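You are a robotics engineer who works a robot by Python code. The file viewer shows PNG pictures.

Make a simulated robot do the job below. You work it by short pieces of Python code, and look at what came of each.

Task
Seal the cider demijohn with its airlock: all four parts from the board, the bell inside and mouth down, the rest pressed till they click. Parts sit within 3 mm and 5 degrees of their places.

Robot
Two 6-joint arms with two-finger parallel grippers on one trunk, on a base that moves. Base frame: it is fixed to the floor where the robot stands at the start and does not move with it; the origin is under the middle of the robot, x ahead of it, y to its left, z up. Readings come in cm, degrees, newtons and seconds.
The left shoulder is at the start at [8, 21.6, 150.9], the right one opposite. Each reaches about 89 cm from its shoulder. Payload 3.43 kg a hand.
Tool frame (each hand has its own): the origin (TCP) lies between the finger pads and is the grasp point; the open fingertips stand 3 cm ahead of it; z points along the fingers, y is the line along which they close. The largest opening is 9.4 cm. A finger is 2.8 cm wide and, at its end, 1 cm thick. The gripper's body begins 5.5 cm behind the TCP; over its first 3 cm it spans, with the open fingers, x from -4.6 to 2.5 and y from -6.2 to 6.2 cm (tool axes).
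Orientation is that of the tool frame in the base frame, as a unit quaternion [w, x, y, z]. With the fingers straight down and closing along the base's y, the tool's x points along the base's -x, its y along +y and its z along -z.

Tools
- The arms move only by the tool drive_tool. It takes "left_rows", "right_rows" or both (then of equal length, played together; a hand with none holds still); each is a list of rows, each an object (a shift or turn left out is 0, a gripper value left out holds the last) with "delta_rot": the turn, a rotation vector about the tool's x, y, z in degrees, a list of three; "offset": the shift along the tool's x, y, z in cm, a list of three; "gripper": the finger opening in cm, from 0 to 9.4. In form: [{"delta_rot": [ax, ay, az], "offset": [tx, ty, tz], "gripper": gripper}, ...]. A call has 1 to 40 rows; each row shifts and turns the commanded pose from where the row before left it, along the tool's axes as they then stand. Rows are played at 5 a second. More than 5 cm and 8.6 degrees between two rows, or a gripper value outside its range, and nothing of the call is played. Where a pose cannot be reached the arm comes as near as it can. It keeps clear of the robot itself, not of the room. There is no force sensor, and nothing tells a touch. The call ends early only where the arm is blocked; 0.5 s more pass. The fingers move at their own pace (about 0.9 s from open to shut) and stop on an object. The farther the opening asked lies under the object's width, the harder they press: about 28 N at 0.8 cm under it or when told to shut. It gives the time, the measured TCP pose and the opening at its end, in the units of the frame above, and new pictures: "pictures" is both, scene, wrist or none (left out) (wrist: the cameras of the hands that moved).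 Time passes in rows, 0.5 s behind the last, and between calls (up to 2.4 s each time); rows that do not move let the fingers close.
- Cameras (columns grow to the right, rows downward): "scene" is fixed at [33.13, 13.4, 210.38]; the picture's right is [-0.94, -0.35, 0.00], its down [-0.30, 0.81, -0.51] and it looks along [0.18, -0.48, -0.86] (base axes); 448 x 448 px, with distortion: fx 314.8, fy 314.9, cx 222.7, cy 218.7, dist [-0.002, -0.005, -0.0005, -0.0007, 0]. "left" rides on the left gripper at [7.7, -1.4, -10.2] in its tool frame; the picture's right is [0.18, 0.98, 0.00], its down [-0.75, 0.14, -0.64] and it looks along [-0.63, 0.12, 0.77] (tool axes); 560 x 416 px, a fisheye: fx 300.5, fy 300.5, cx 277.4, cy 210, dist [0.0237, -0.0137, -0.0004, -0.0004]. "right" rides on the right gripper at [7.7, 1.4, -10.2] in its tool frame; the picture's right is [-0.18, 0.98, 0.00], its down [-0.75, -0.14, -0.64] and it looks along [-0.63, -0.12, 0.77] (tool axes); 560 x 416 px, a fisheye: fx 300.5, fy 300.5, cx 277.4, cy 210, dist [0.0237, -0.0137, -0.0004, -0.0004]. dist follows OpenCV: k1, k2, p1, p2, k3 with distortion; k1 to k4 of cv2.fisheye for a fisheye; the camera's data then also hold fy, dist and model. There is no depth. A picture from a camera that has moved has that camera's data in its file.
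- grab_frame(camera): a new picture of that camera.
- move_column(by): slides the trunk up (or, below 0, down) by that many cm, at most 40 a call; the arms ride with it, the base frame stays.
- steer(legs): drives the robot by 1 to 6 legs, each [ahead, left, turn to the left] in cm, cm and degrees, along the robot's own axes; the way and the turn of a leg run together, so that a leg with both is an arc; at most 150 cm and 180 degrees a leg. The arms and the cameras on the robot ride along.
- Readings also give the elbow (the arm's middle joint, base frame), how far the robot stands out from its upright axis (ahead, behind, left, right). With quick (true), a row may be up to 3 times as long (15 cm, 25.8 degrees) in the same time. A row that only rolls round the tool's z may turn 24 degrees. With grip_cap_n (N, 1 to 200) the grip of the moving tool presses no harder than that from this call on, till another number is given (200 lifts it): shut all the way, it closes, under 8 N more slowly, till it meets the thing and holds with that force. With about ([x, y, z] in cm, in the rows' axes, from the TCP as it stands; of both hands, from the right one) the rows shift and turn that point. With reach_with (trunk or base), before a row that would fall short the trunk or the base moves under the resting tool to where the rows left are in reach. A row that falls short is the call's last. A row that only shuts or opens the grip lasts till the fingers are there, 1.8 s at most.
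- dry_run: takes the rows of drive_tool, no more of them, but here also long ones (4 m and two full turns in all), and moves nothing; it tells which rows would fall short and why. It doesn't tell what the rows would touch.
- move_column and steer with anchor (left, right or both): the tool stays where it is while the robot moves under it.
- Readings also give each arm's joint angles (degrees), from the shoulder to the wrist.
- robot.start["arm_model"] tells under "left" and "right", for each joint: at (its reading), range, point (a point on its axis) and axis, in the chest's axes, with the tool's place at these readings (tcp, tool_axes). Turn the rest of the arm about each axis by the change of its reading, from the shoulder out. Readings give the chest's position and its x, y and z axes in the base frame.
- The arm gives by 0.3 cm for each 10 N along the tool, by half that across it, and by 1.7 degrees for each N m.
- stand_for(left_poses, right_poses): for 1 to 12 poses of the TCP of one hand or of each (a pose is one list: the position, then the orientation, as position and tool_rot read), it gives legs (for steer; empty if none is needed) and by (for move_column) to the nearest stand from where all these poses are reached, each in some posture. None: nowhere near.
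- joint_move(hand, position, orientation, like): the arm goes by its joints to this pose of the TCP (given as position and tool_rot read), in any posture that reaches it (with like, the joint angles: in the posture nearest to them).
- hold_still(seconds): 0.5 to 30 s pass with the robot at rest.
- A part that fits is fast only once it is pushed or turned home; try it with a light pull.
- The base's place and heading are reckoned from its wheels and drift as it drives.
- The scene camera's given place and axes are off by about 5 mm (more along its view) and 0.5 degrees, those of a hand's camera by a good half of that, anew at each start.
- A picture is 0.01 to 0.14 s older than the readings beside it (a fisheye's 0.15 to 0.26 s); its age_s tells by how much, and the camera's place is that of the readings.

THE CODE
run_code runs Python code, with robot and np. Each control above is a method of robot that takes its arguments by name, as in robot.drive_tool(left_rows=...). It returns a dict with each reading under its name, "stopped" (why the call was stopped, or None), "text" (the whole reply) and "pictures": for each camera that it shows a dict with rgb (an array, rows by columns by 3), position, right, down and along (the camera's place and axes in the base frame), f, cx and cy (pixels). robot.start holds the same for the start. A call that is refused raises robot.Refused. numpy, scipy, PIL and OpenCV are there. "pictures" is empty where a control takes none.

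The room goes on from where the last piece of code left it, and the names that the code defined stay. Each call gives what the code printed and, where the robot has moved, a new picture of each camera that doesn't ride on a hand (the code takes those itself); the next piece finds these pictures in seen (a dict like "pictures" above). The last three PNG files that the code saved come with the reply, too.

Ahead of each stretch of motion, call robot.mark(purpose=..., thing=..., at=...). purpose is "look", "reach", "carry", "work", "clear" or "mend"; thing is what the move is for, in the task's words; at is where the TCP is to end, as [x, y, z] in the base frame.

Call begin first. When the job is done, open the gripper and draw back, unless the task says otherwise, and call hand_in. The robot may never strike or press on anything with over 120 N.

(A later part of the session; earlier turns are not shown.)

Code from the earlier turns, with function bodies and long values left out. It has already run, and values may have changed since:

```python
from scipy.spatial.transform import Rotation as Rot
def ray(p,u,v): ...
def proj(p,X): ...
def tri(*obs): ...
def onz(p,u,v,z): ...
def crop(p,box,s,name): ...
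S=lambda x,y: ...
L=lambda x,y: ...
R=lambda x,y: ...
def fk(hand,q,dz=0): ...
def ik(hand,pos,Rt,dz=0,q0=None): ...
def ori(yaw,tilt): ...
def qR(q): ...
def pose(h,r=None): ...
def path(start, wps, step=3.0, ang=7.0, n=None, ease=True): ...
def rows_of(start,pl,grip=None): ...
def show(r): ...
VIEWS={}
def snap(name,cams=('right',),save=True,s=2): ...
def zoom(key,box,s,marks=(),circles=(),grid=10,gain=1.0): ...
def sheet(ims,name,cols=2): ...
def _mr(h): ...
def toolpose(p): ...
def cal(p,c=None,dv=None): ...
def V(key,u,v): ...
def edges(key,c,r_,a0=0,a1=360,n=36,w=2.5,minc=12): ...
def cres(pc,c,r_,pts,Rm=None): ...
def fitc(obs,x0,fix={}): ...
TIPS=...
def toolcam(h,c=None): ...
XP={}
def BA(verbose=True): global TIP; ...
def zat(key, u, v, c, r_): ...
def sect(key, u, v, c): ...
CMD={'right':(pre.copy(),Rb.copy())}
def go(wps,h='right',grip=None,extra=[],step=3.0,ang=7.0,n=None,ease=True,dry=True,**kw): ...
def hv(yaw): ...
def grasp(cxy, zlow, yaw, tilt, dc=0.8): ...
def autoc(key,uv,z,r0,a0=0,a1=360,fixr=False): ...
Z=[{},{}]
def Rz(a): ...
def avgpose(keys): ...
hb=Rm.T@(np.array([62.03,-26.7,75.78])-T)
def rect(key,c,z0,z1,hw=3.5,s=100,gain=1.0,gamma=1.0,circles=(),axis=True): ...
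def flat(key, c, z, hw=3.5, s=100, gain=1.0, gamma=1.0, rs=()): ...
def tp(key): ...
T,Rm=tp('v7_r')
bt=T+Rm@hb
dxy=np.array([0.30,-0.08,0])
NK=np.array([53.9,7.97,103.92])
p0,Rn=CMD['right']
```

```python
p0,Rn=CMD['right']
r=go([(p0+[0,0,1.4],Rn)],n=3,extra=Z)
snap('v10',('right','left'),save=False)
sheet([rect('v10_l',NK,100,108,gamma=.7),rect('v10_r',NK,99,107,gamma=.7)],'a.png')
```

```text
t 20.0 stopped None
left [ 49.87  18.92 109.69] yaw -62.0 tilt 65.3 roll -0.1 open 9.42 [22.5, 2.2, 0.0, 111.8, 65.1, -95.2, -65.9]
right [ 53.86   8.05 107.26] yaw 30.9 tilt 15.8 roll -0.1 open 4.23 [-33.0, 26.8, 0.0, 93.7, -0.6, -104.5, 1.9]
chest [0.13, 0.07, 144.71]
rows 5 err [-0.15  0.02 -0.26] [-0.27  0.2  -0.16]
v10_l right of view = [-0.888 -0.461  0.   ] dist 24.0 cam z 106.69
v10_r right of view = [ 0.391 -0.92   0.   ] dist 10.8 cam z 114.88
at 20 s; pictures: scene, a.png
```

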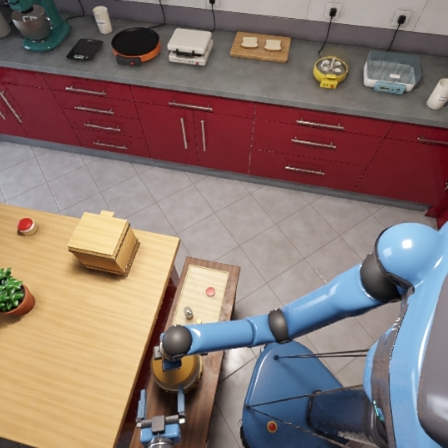

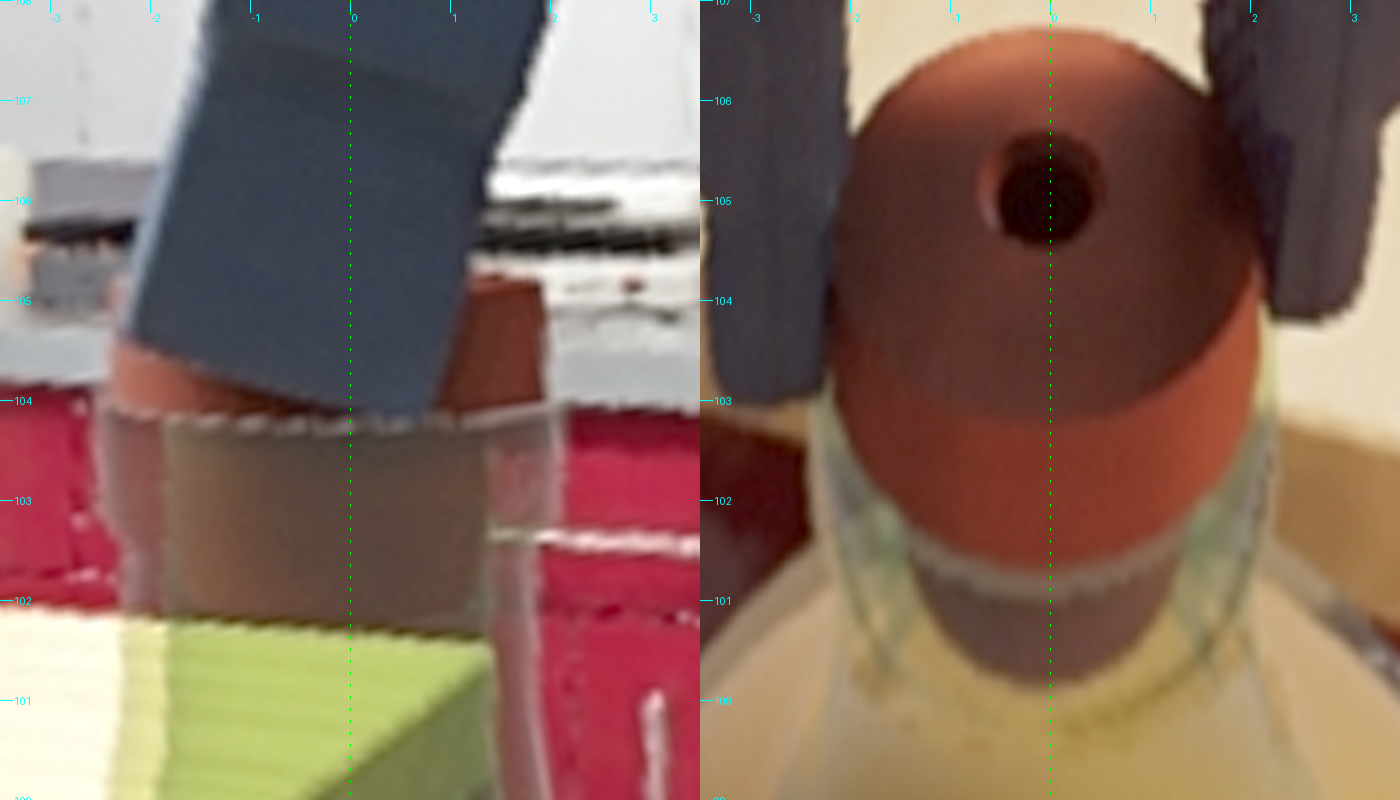

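```python
B0=np.array([58.78,-11.95])
sheet([rect('v0_l',B0,71,86,hw=3,s=50,gamma=1.3),rect('v2_r',B0,71,86,hw=3,s=50),rect('v7_r',B0,71,86,hw=3,s=50),rect('v10_r',B0,71,86,hw=3,s=50)],'a.png',4)
snap('v10',('scene',),save=False)
sheet([zoom('v10_r',(40,0,160,60),8),zoom('v10_s',(175,295,215,335),12,grid=5)],'b.png')
```

```text
v0_l right of view = [-0.981 -0.193  0.   ] dist 31.6 cam z 121.29
v2_r right of view = [ 0.794 -0.608  0.   ] dist 17.6 cam z 92.12
v7_r right of view = [-0.723 -0.691  0.   ] dist 21.8 cam z 118.65
v10_r right of view = [-0.728 -0.686  0.   ] dist 21.6 cam z 114.88
at 20 s; pictures: a.png, b.png
```

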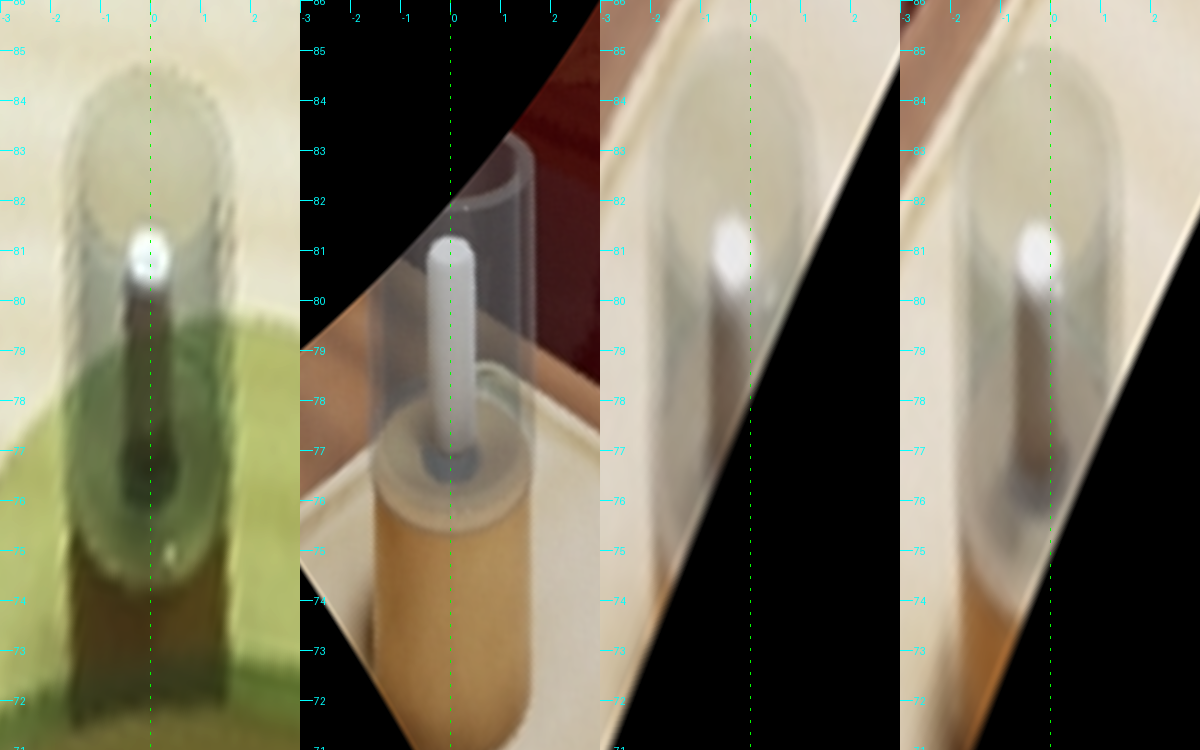

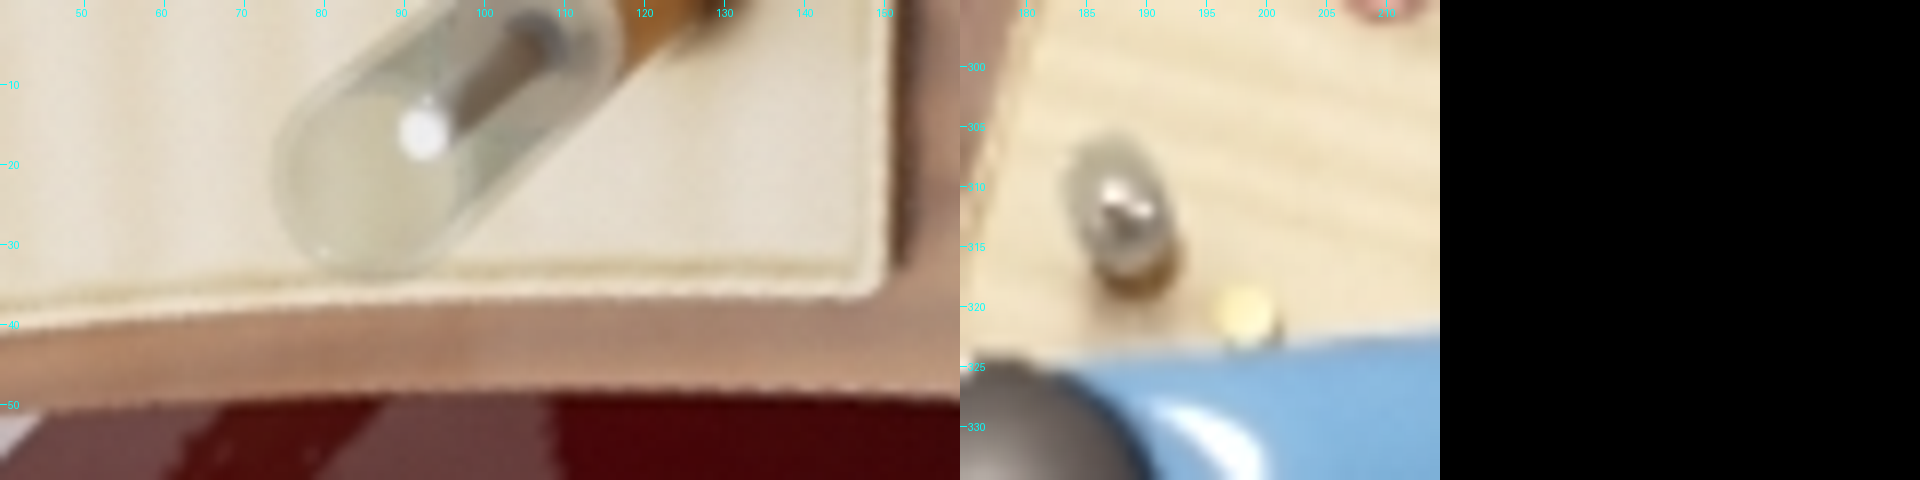

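```python
p0,Rn=CMD['right']
robot.mark(purpose='clear',thing='bung',at=list((p0+[0,0,3]).round(1)))
r=go([(p0-[0,0,0.3],Rn)],n=1,grip=7.5,extra=[{}])
p0,Rn=CMD['right']
Gy=grasp(B0,82.6-2.8,10,22,0.6); print(Gy[0])
robot.mark(purpose='reach',thing='airlock body',at=list(Gy[0].round(1)))
preY=np.array([54.8,-12.7,89.5])
r=go([(p0+[-0.3,-0.2,2.8],Rn),(p0+[-0.5,-7,4.0],ori(26,18)),((53.5,-9.5,103),ori(15,21)),(preY,Gy[1])],step=3.6,grip=8.0,extra=Z)
snap('v11',('right','left'))
```

```text
t 20.9 stopped None
left [ 49.72  18.8  109.65] yaw -62.0 tilt 65.2 roll 0.1 open 9.42 [22.5, 2.2, 0.0, 111.7, 65.1, -95.1, -66.0]
right [ 53.83   7.9  107.45] yaw 30.8 tilt 16.6 roll -0.0 open 7.51 [-32.9, 26.5, 0.0, 94.2, -0.6, -104.2, 1.8]
chest [0.06, -0.06, 144.76]
rows 2 err [-0.18 -0.13  0.23] [-0.3  -0.54 -0.08]
[ 58.31505101 -12.03198305  83.08727046]
t 24.0 stopped None
left [ 49.74  18.83 109.64] yaw -62.0 tilt 65.2 roll 0.1 open 9.42 [22.5, 2.2, 0.0, 111.7, 65.1, -95.1, -66.0]
right [ 54.58 -12.78  89.56] yaw 10.2 tilt 21.8 roll 0.3 open 7.98 [-10.7, 6.5, 0.0, 89.1, 0.0, -73.7, 0.5]
chest [0.08, -0.03, 144.75]
rows 15 err [-0.22 -0.08  0.06] [-0.32  0.22 -0.11]
at 24 s; pictures: scene, v11_r.png, v11_l.png
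```

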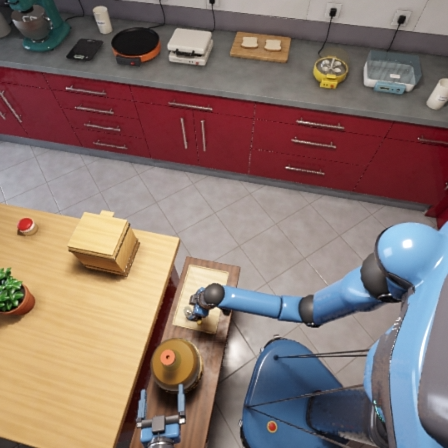

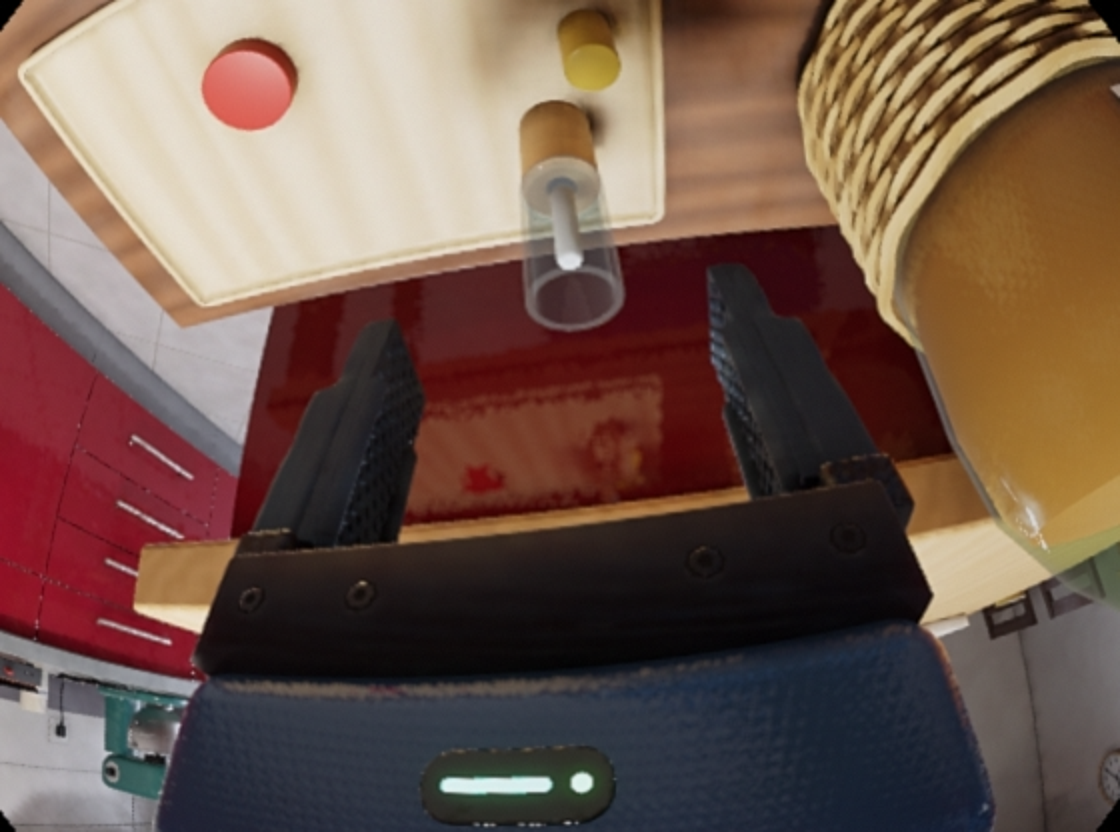

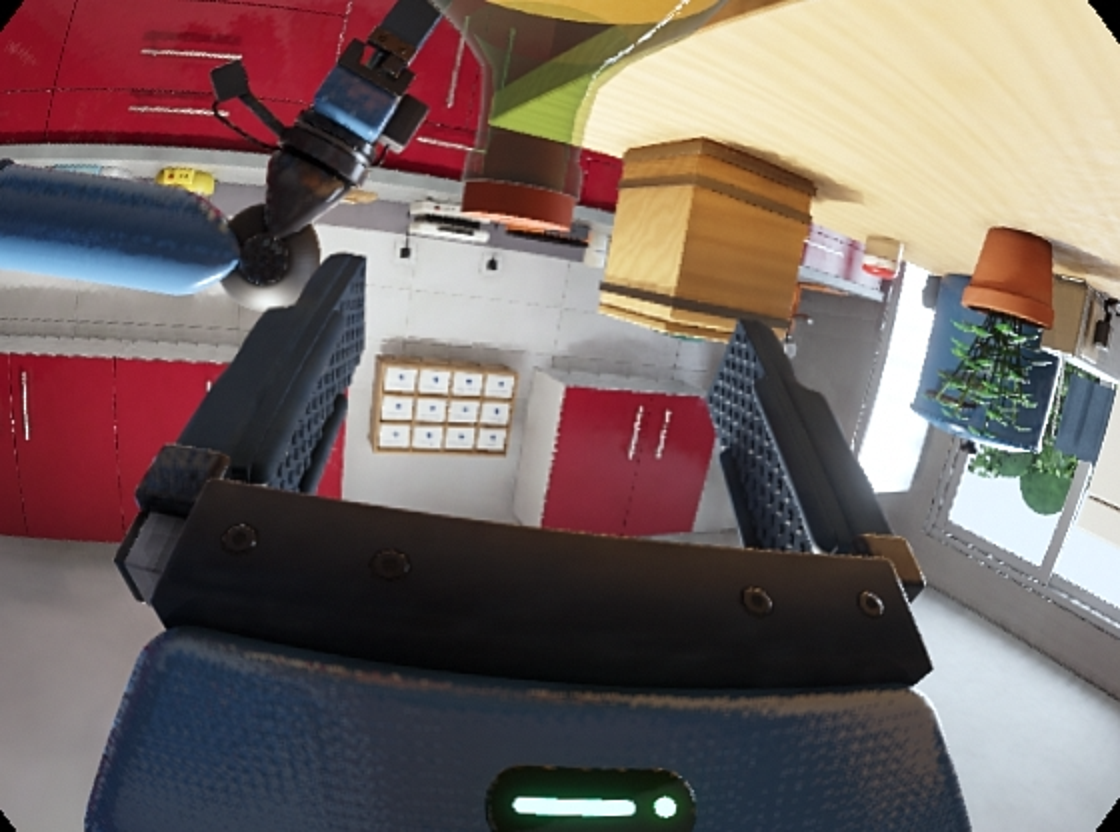

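```python
sheet([zoom('v11_r',(245,0,345,175),6),zoom('v11_r',(0,0,160,175),6)],'a.png')
sheet([rect('v11_r',B0,71,86,hw=3,s=70),rect('v11_l',NK,100,108,hw=3,gamma=.7)],'b.png')
for n in XP: print(n,proj(cal(VIEWS['v11_r']),XP[n]).round(1),proj(cal(VIEWS['v10_r']),XP[n]).round(1))
zoom('v10_r',(0,0,110,70),10).save('c.png')
```

```text
v11_r right of view = [ 0.09  -0.996  0.   ] dist 15.6 cam z 96.05
v11_l right of view = [-0.886 -0.464  0.   ] dist 24.0 cam z 106.67
corner1 [[ 99.6 151.8]] [[ 5.2 44.1]]
bench1 [[ 89.2 163.5]] [[-3.5 56.1]]
corner2 [[ 3.4 35. ]] [[-10.6 -54.6]]
hole [[103.2 126.5]] [[12.1 16. ]]
tube [[280.1 127.9]] [[91.3 15. ]]
at 24 s; pictures: a.png, b.png, c.png
```

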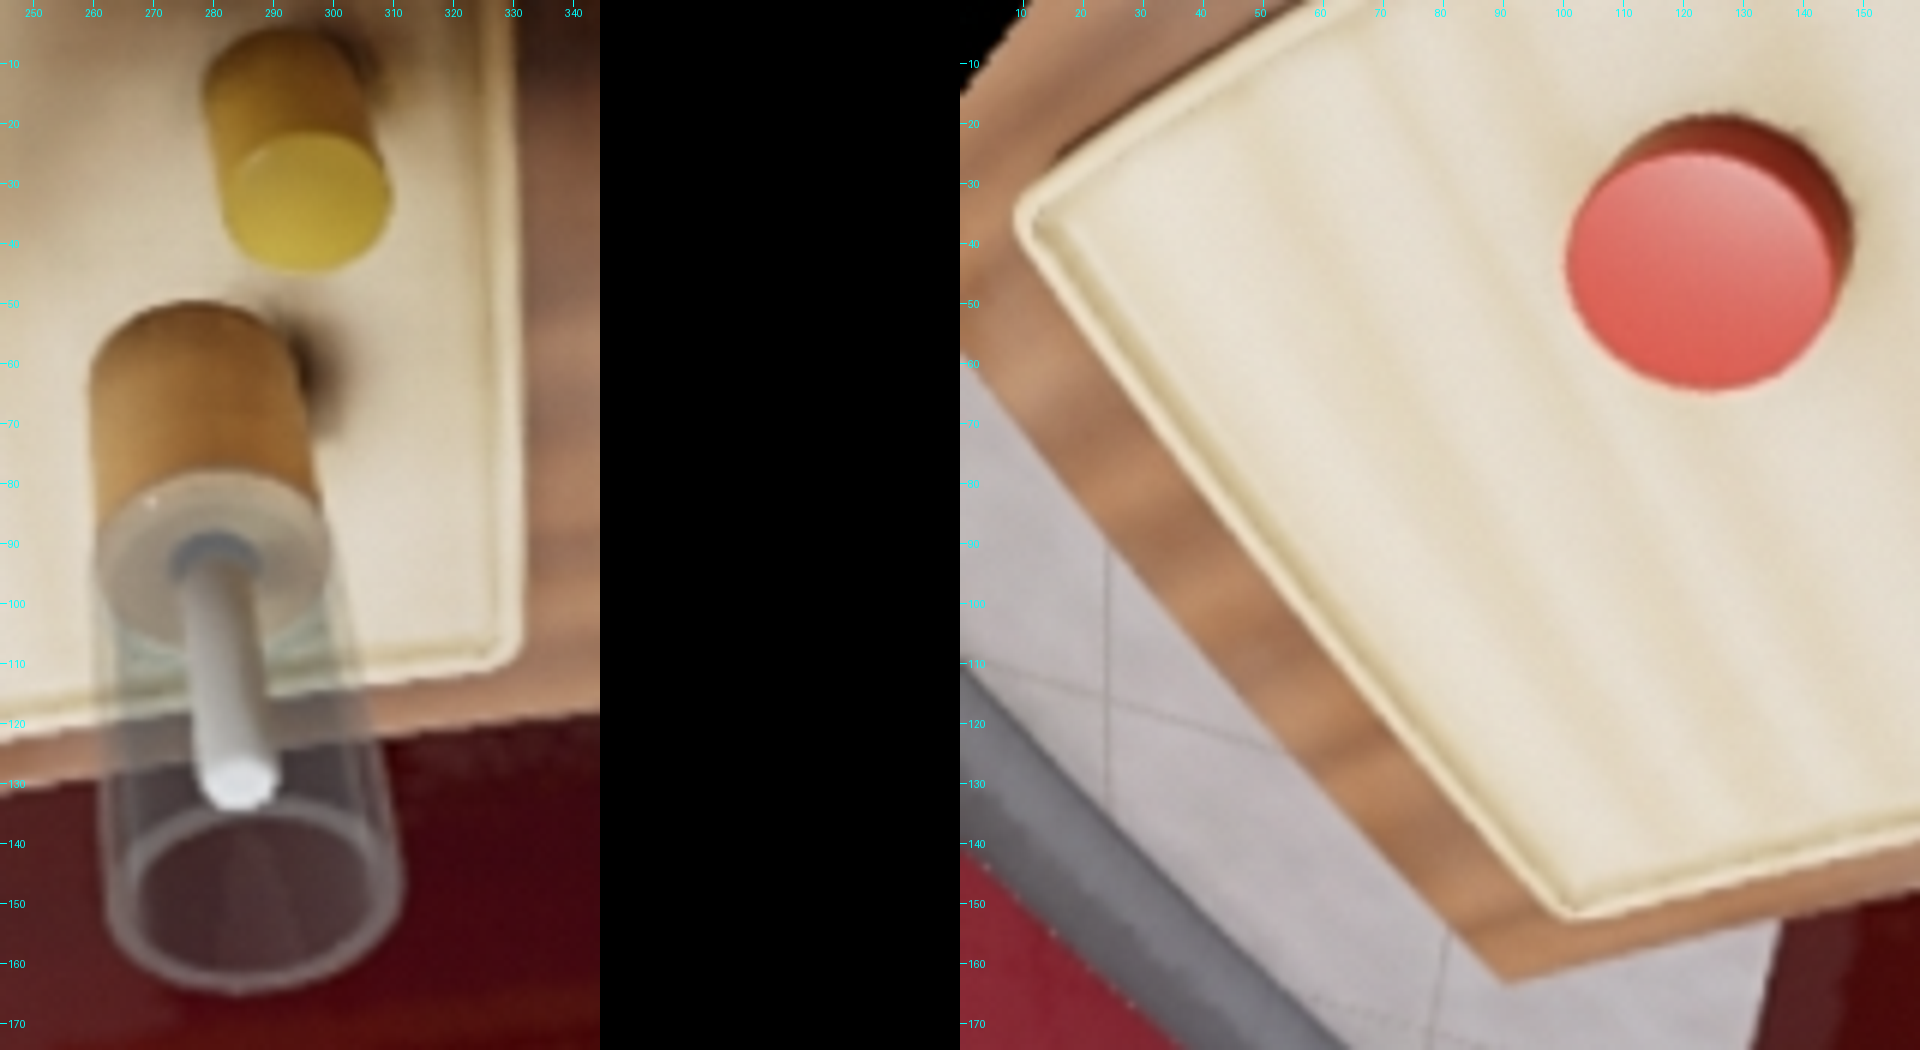

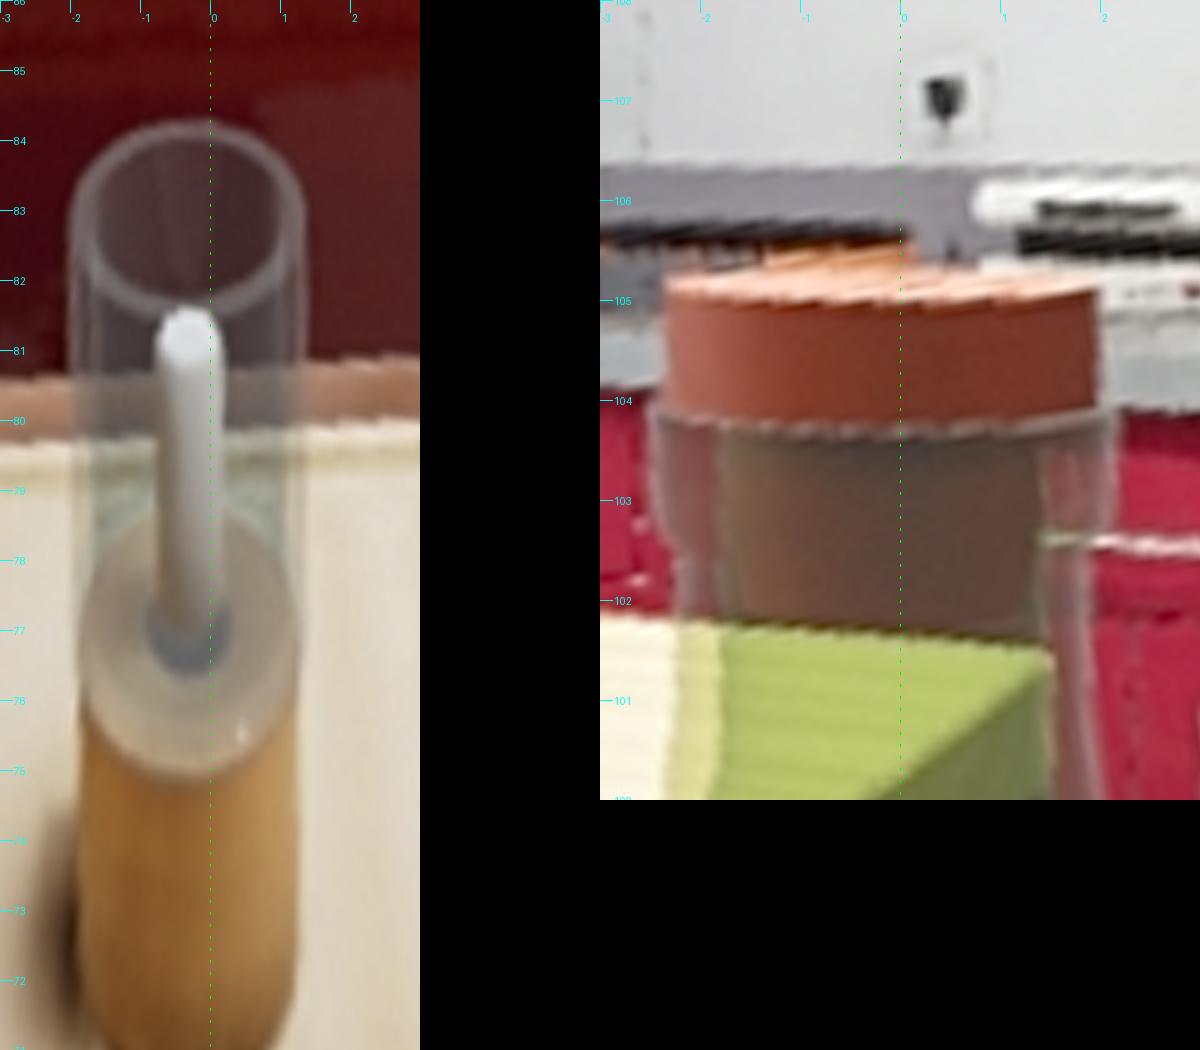

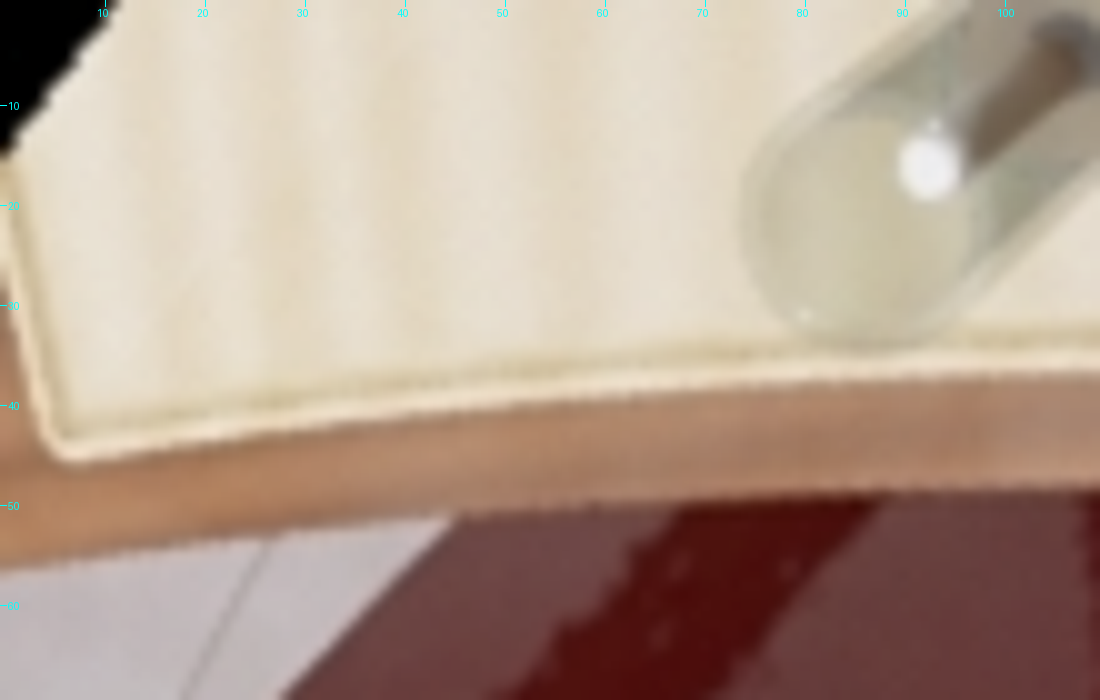

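```python
PTS={'corner1':[('v0_r',248.6,226.3),('v0_l',11,79.3),('v0_s',188.9,264.1),('v11_r',100.7,151.7),('v10_r',5.6,44.6)],
     'bench1':[('v0_r',235,236.8),('v0_l',5.7,91.7),('v0_s',185.8,256.1),('v11_r',90.5,163.6)],
     'corner2':[('v0_r',203.7,141.2),('v0_s',228.3,271.3),('v11_r',8.5,35.5)],
     'corner4':[('v11_r',329.6,109.6),('v10_r',148.6,35)],
     'hole':[('v0_r',266,205),('v0_l',13,50.3),('v0_s',197.7,275.7)],
     'tube':[('v0_l',61.7,33.7),('v11_r',284,130),('v10_r',92.3,16.2)],
     'capc':[('v0_r',283,155.6),('v0_l',33.5,8),('v11_r',122.8,44.6),('v0_s',210.1,291.1)],
     'bellc':[('v11_r',295.5,33.3),('v0_s',198.4,320.8)]}
TIPS+=[('right',4.23,1,-1,231.3,152.4),('right',4.23,1,1,317.3,138)]
for k in VIEWS: VIEWS[k].pop('dv',None)
BA()
x,er,e=autoc('v11_r',(287,148),82.65,1.65); print('rim',x,er,len(e))
x,er,e=autoc('v11_r',(122.8,44.6),XP['capc'][2],2.0); print('cap',x,er,len(e))
x,er,e=autoc('v11_r',(295.5,33.3),75.9,1.1); print('bell',x,er,len(e))
B0=XP['tube'][:2]
sheet([rect('v11_r',B0,70,86,hw=3,s=60),rect('v11_r',x,69,79,hw=3,s=96),rect('v11_r',XP['capc'],69,79,hw=3,s=96)],'b.png',3)
```

```text
corner1 [ 68.58 -33.56  72.56] [[0.0, -0.0], [0.2, -0.3], [0.0, -0.1], [-0.1, 0.0], [0.1, 0.2]]
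bench1 [ 71.79 -37.22  71.55] [[0.1, -0.0], [0.1, -0.0], [0.2, -0.2], [-0.0, 0.1]]
corner2 [ 50.1  -36.25  72.62] [[-0.1, 0.4], [-0.3, 0.4], [-0.1, -0.2]]
corner4 [64.15 -6.17 73.13] [[0.0, -0.0], [-0.0, 0.0]]
hole [ 61.79 -28.75  75.56] [[0.0, -0.0], [0.0, 0.1], [0.2, -0.0]]
tube [ 58.8  -11.72  81.06] [[0.0, -0.1], [-0.1, 0.1], [0.2, -0.1]]
capc [ 54.48 -24.64  73.35] [[0.2, -0.1], [-0.3, 0.5], [-0.1, -0.2], [-0.2, -0.0]]
bellc [ 53.95 -10.54  75.65] [[-0.0, 0.0], [0.0, 0.0]]
tips [1.36 0.03 2.98] [[-1.1, -0.4], [0.2, 0.0], [0.5, 0.3], [0.3, -1.1], [0.1, 0.1], [0.3, 0.7], [-0.6, 1.2], [0.6, -2.2], [0.3, -0.4], [0.8, -0.7], [-1.2, 1.1], [0.4, -0.1], [-0.9, 0.6]]
{'left': [0.18, 0.1, 0.08, -0.12, 0.18, -0.0], 'right': [0.43, 0.06, -0.11, -0.02, 0.13, -0.27], 'scene': [0.13, 0.18, -0.09, -0.22, -0.26, 0.31]}
{'v0_l': [0.02, -0.0, -0.0], 'v0_r': [0.02, 0.01, 0.01], 'v10_r': [0.01, 0.02, -0.0], 'v11_r': [-0.05, -0.03, -0.0]}
rim [ 59.12 -11.63  82.65   1.74] 0.36 33
cap [ 54.59 -24.72  73.35   2.04] 0.33 35
bell [ 53.84 -10.55  75.9    1.02] 0.39 34
v11_r right of view = [ 0.105 -0.994  0.   ] dist 15.8 cam z 96.1
v11_r right of view = [ 0.255 -0.967  0.   ] dist 11.1 cam z 96.1
v11_r right of view = [-0.703 -0.711  0.   ] dist 16.0 cam z 96.1
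at 24 s; pictures: b.png
```

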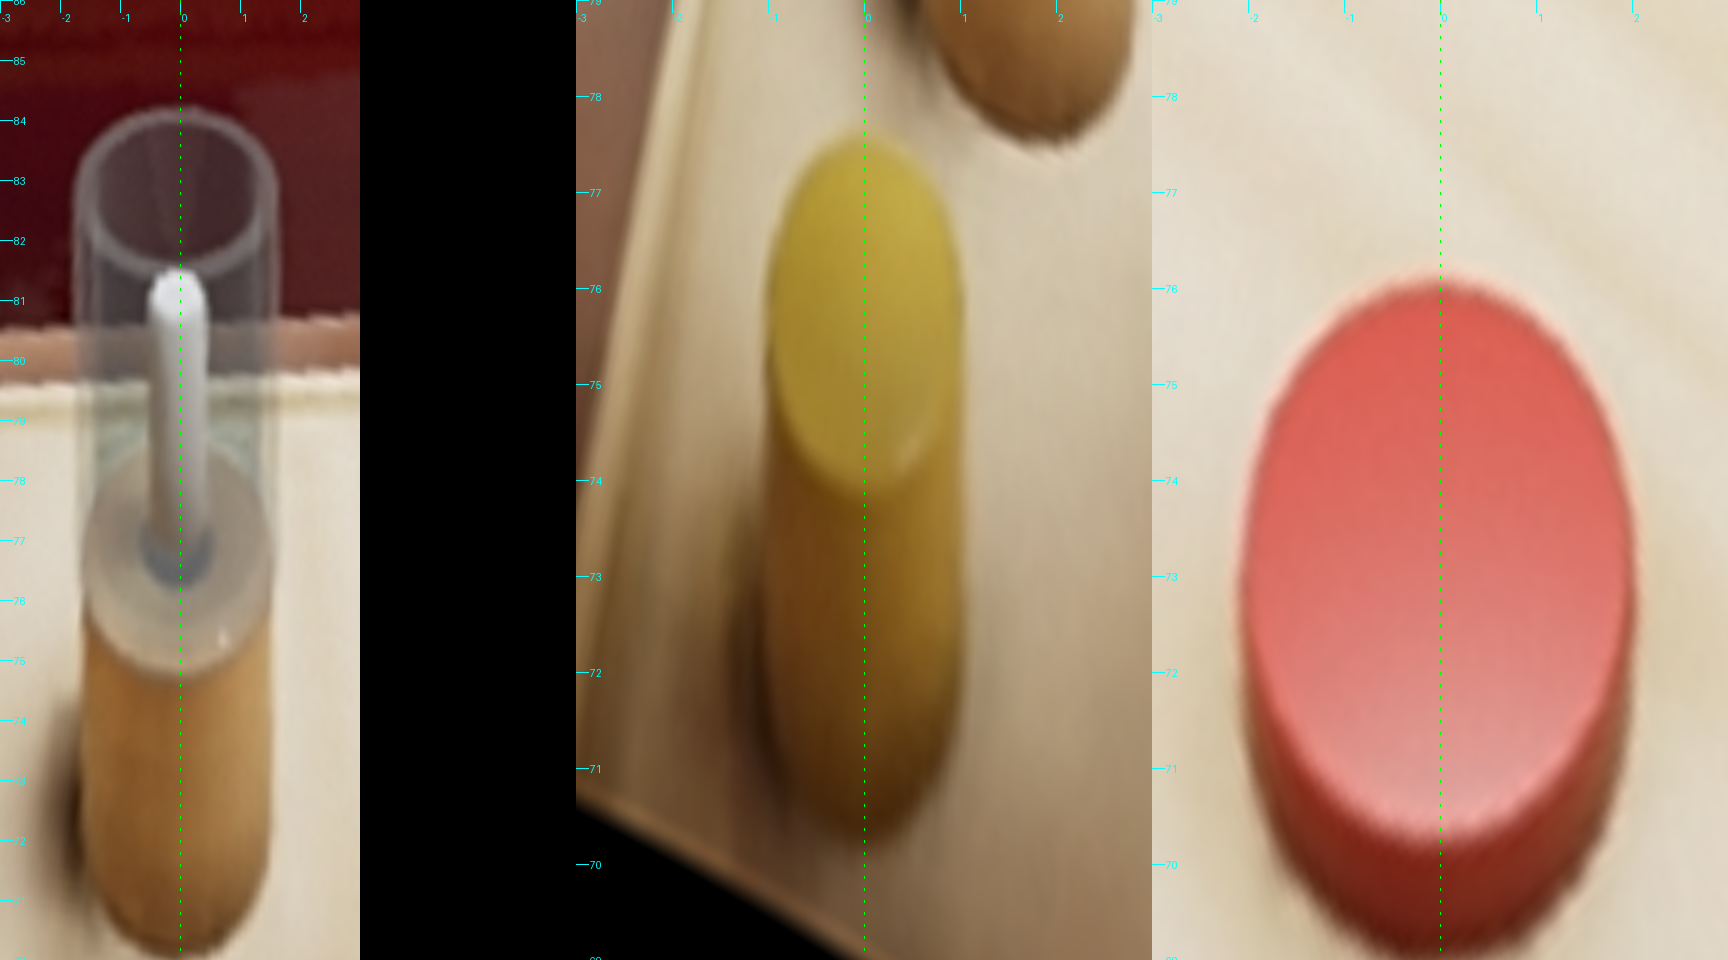

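```python
CMD['right']=(CMD['right'][0]+np.array([-0.16,-0.04,0.08]),CMD['right'][1]@Rot.from_rotvec(np.radians([-0.28,0,-0.1])).as_matrix())
Gy=grasp(B0,82.9-2.8,10,22,0.6); print(Gy[0])
r=go([Gy],step=1.8,grip=lambda n:[None]*(n-2)+[6.5,6.0],extra=Z)
snap('v12',('right',))
sheet([rect('v12_r',B0,72,86,hw=4,s=70),flat('v12_r',B0,82.9,rs=(1.7,))],'a.png')
```

```text
[ 58.33907381 -11.80580204  83.38727046]
t 25.6 stopped None
left [ 49.69  18.83 109.66] yaw -62.0 tilt 65.2 roll 0.1 open 9.42 [22.5, 2.2, 0.0, 111.7, 65.1, -95.1, -66.0]
right [ 58.42 -11.75  83.3 ] yaw 10.3 tilt 22.1 roll 0.2 open 5.98 [-11.1, 14.7, 0.0, 66.7, -0.1, -59.3, 0.9]
chest [0.02, -0.04, 144.75]
rows 7 err [ 0.08  0.06 -0.09] [-0.31 -0.14 -0.23]
v12_r right of view = [ 0.06  -0.998  0.   ] dist 11.9 cam z 89.8
at 26 s; pictures: scene, v12_r.png, a.png
```

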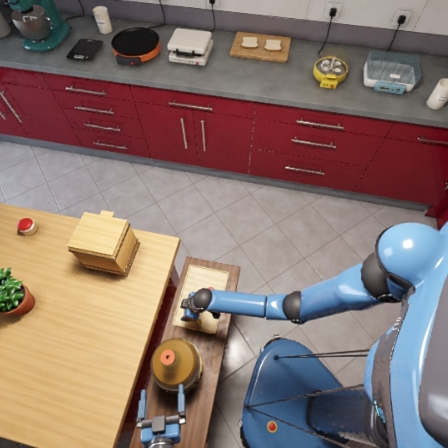

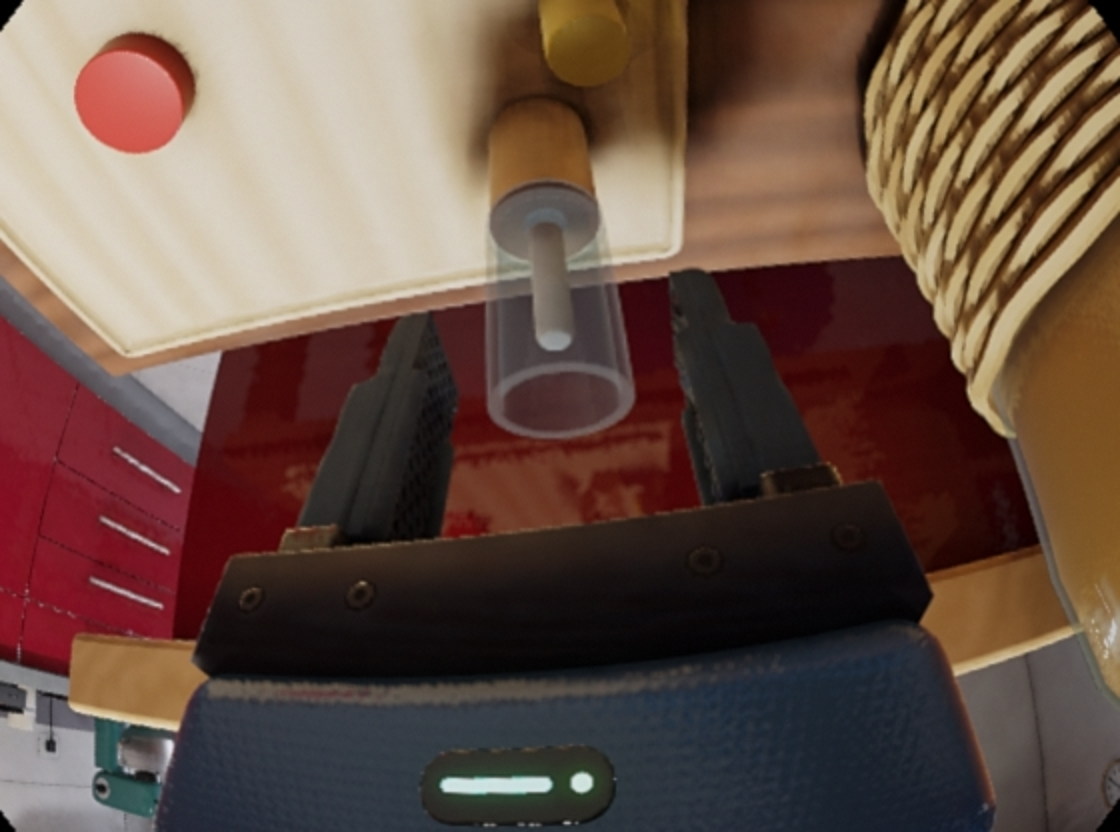

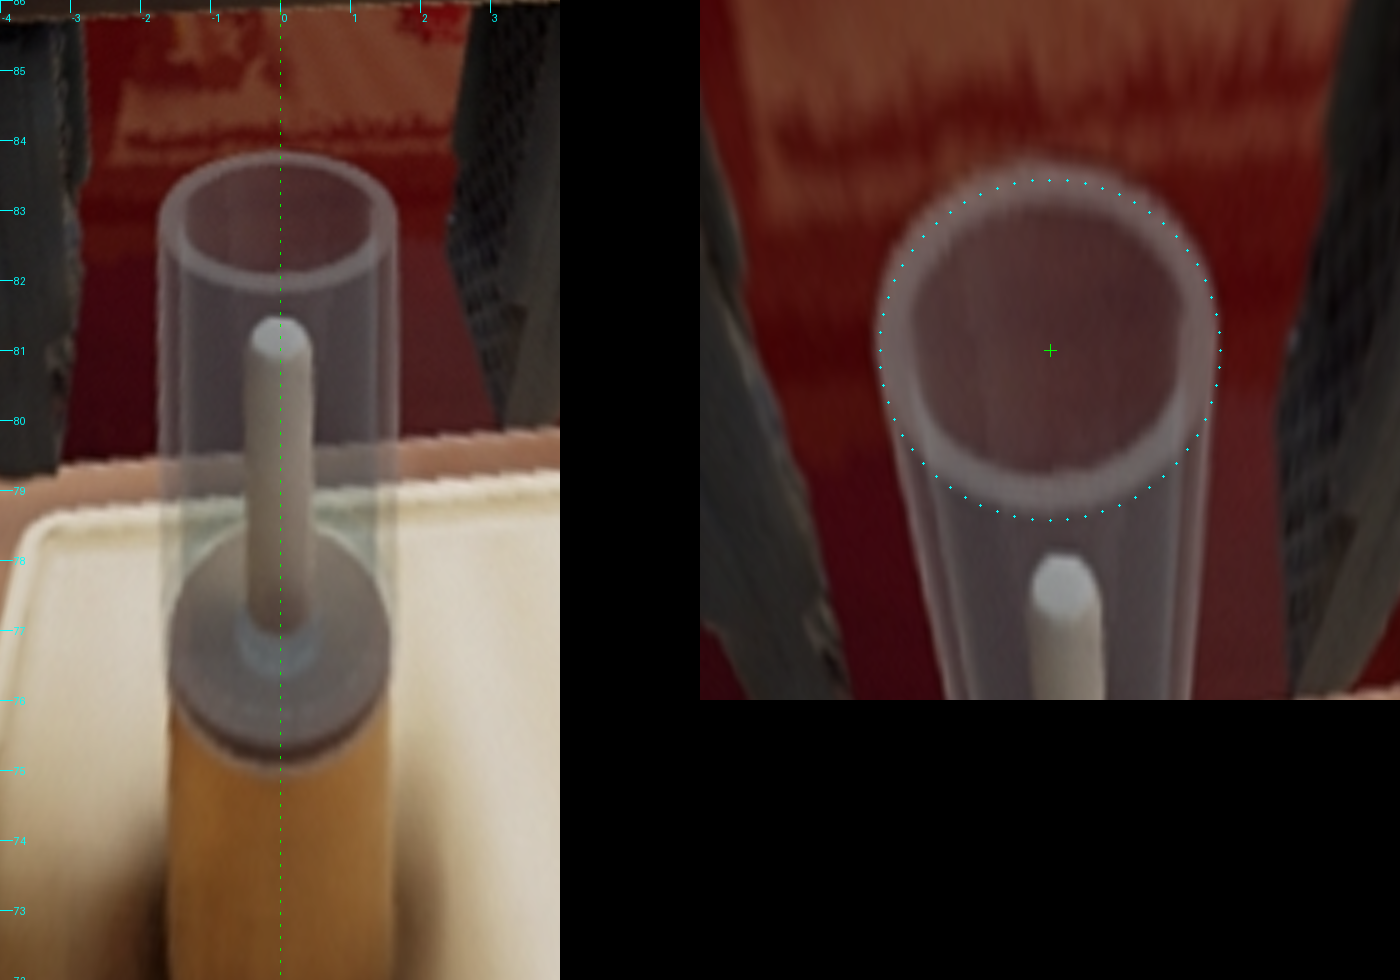

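```python
r=robot.drive_tool(right_rows=[{'gripper':0.0}]); show(r)
snap('v13',('right',),save=False)
sheet([rect('v13_r',B0,72,86,hw=4,s=70),flat('v13_r',B0,82.9,rs=(1.7,))],'a.png')
print(ik('right',np.array([53.5,7.8,117]),ori(31,22),-6.2))
```

```text
t 26.6 stopped None
left [ 49.72  18.84 109.65] yaw -62.0 tilt 65.2 roll 0.1 open 9.42 [22.5, 2.2, 0.0, 111.7, 65.1, -95.1, -66.0]
right [ 58.39 -11.73  83.34] yaw 9.9 tilt 22.1 roll -0.1 open 3.31 [-11.3, 14.6, 0.0, 66.9, -0.7, -59.4, 1.6]
chest [0.06, -0.02, 144.75]
v13_r right of view = [ 0.045 -0.999  0.   ] dist 11.9 cam z 89.83
(array([ -33.1,   31. ,    0. ,  105.4,   -0.8, -114.4,    1.6]), 0.0)
at 27 s; pictures: scene, a.png
```

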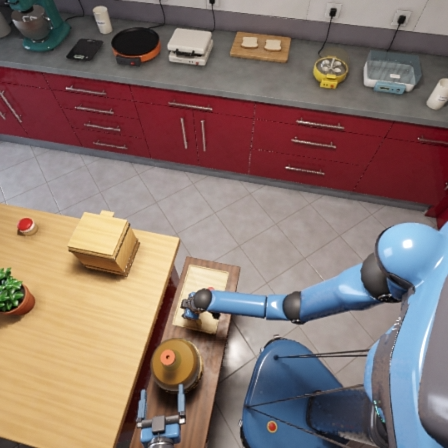

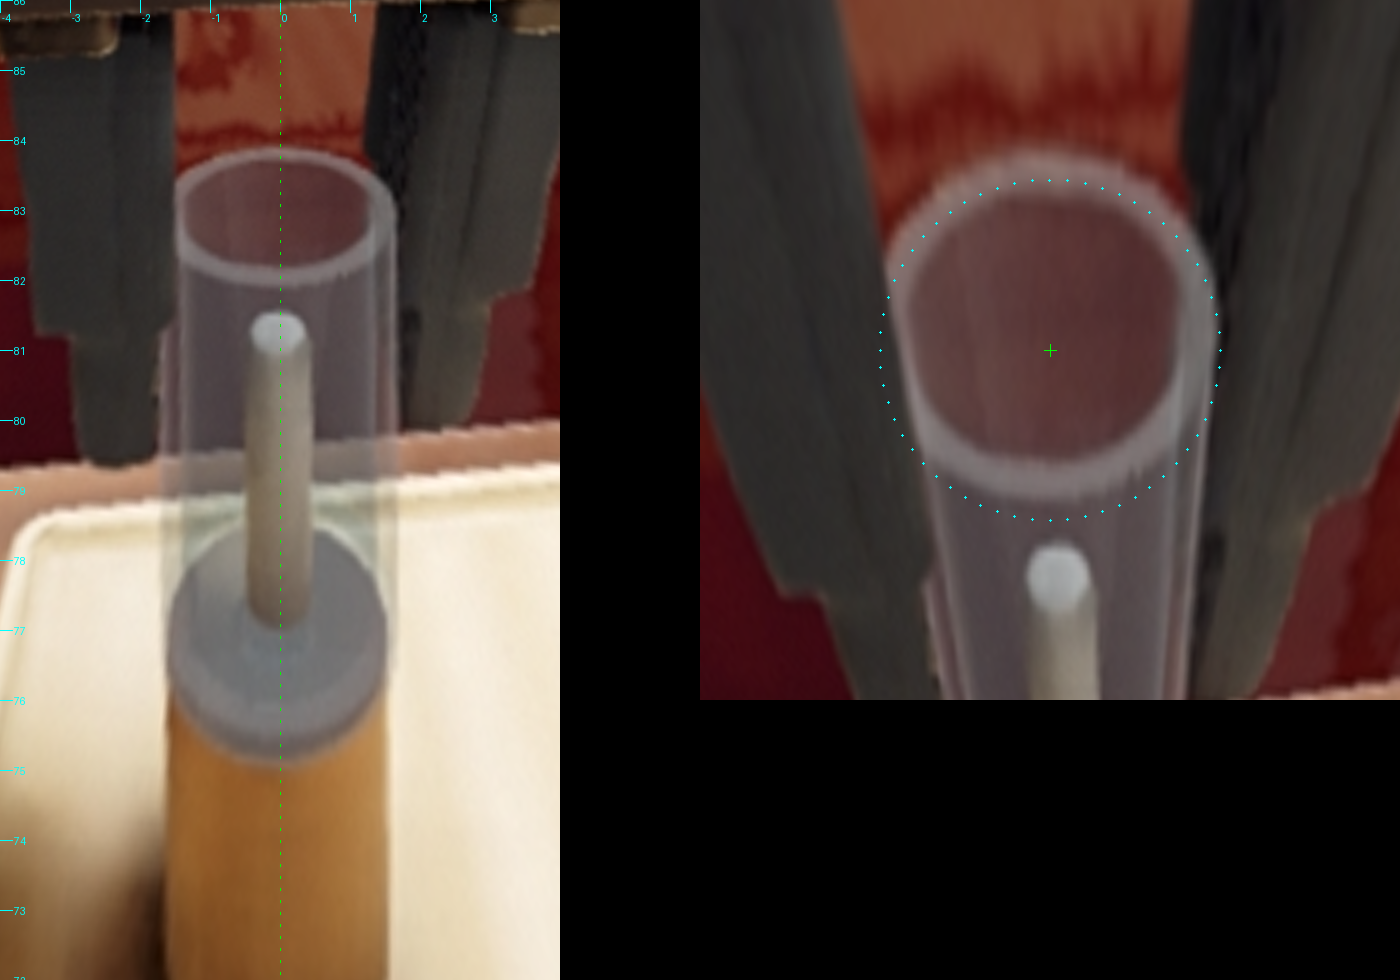

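```python
for k in ('v8_r','v9_r','v10_r'):
    x,er,e=autoc(k,(275.6,168),105.1,2.15); print(k,x,er,fitc([(k,e)],x,{3:2.15}))
T,Rm=tp('v13_r'); hy=Rm.T@(np.array([58.85,-11.7,76.75])-T); print('cup bottom in tool',hy)
BG=np.array([x[0],x[1],105.1])
p0,R1=CMD['right']; Rn=Rz(21)@R1
above=BG+[0,0,4.8]-Rn@hy; print(above)
robot.mark(purpose='carry',thing='airlock body',at=list((BG-Rn@hy).round(1)))
r=go([(p0+[0,0,2.5],R1),(p0+[0,0,5.5],R1),((58,-10,101),Rz(4)@R1),((57.3,-3,113.5),Rz(12)@R1),((55.8,3.5,116.8),Rz(17)@R1),(above,Rn)],step=3.0,extra=Z)
if r:
    snap('v14',('right','left'))
    sheet([rect('v14_l',BG,103,117,hw=3.5,s=80,gamma=.8),rect('v14_r',BG,101,115,hw=3.5,s=80,gamma=.8)],'a.png')
```

```text
v8_r [ 53.92   8.08 105.1    2.13] 0.14 (array([ 54.02,   8.12, 105.01,   2.15]), 0.14)
v9_r [ 53.93   8.07 105.1    2.13] 0.12 (array([ 54.04,   8.11, 105.  ,   2.15]), 0.12)
v10_r [ 53.93   8.05 105.1    2.13] 0.26 (array([ 54.04,   8.1 , 104.99,   2.15]), 0.26)
cup bottom in tool [ 2.08303314 -0.03174557  6.28409138]
[ 53.55131889   7.85950088 116.50682601]
t 30.8 stopped None
left [ 49.74  18.83 109.64] yaw -62.0 tilt 65.2 roll 0.1 open 9.42 [22.5, 2.2, 0.0, 111.7, 65.1, -95.1, -66.0]
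right [ 53.66   7.9  116.53] yaw 30.7 tilt 22.1 roll -0.1 open 3.31 [-33.2, 30.5, 0.0, 104.8, -1.2, -113.1, 1.8]
chest [0.08, -0.04, 144.75]
rows 20 err [0.11 0.04 0.02] [ 0.19 -0.1   0.23]
v14_l right of view = [-0.884 -0.468  0.   ] dist 24.0 cam z 106.64
v14_r right of view = [ 0.397 -0.918  0.   ] dist 11.9 cam z 122.98
at 31 s; pictures: scene, v14_r.png, v14_l.png, a.png
```

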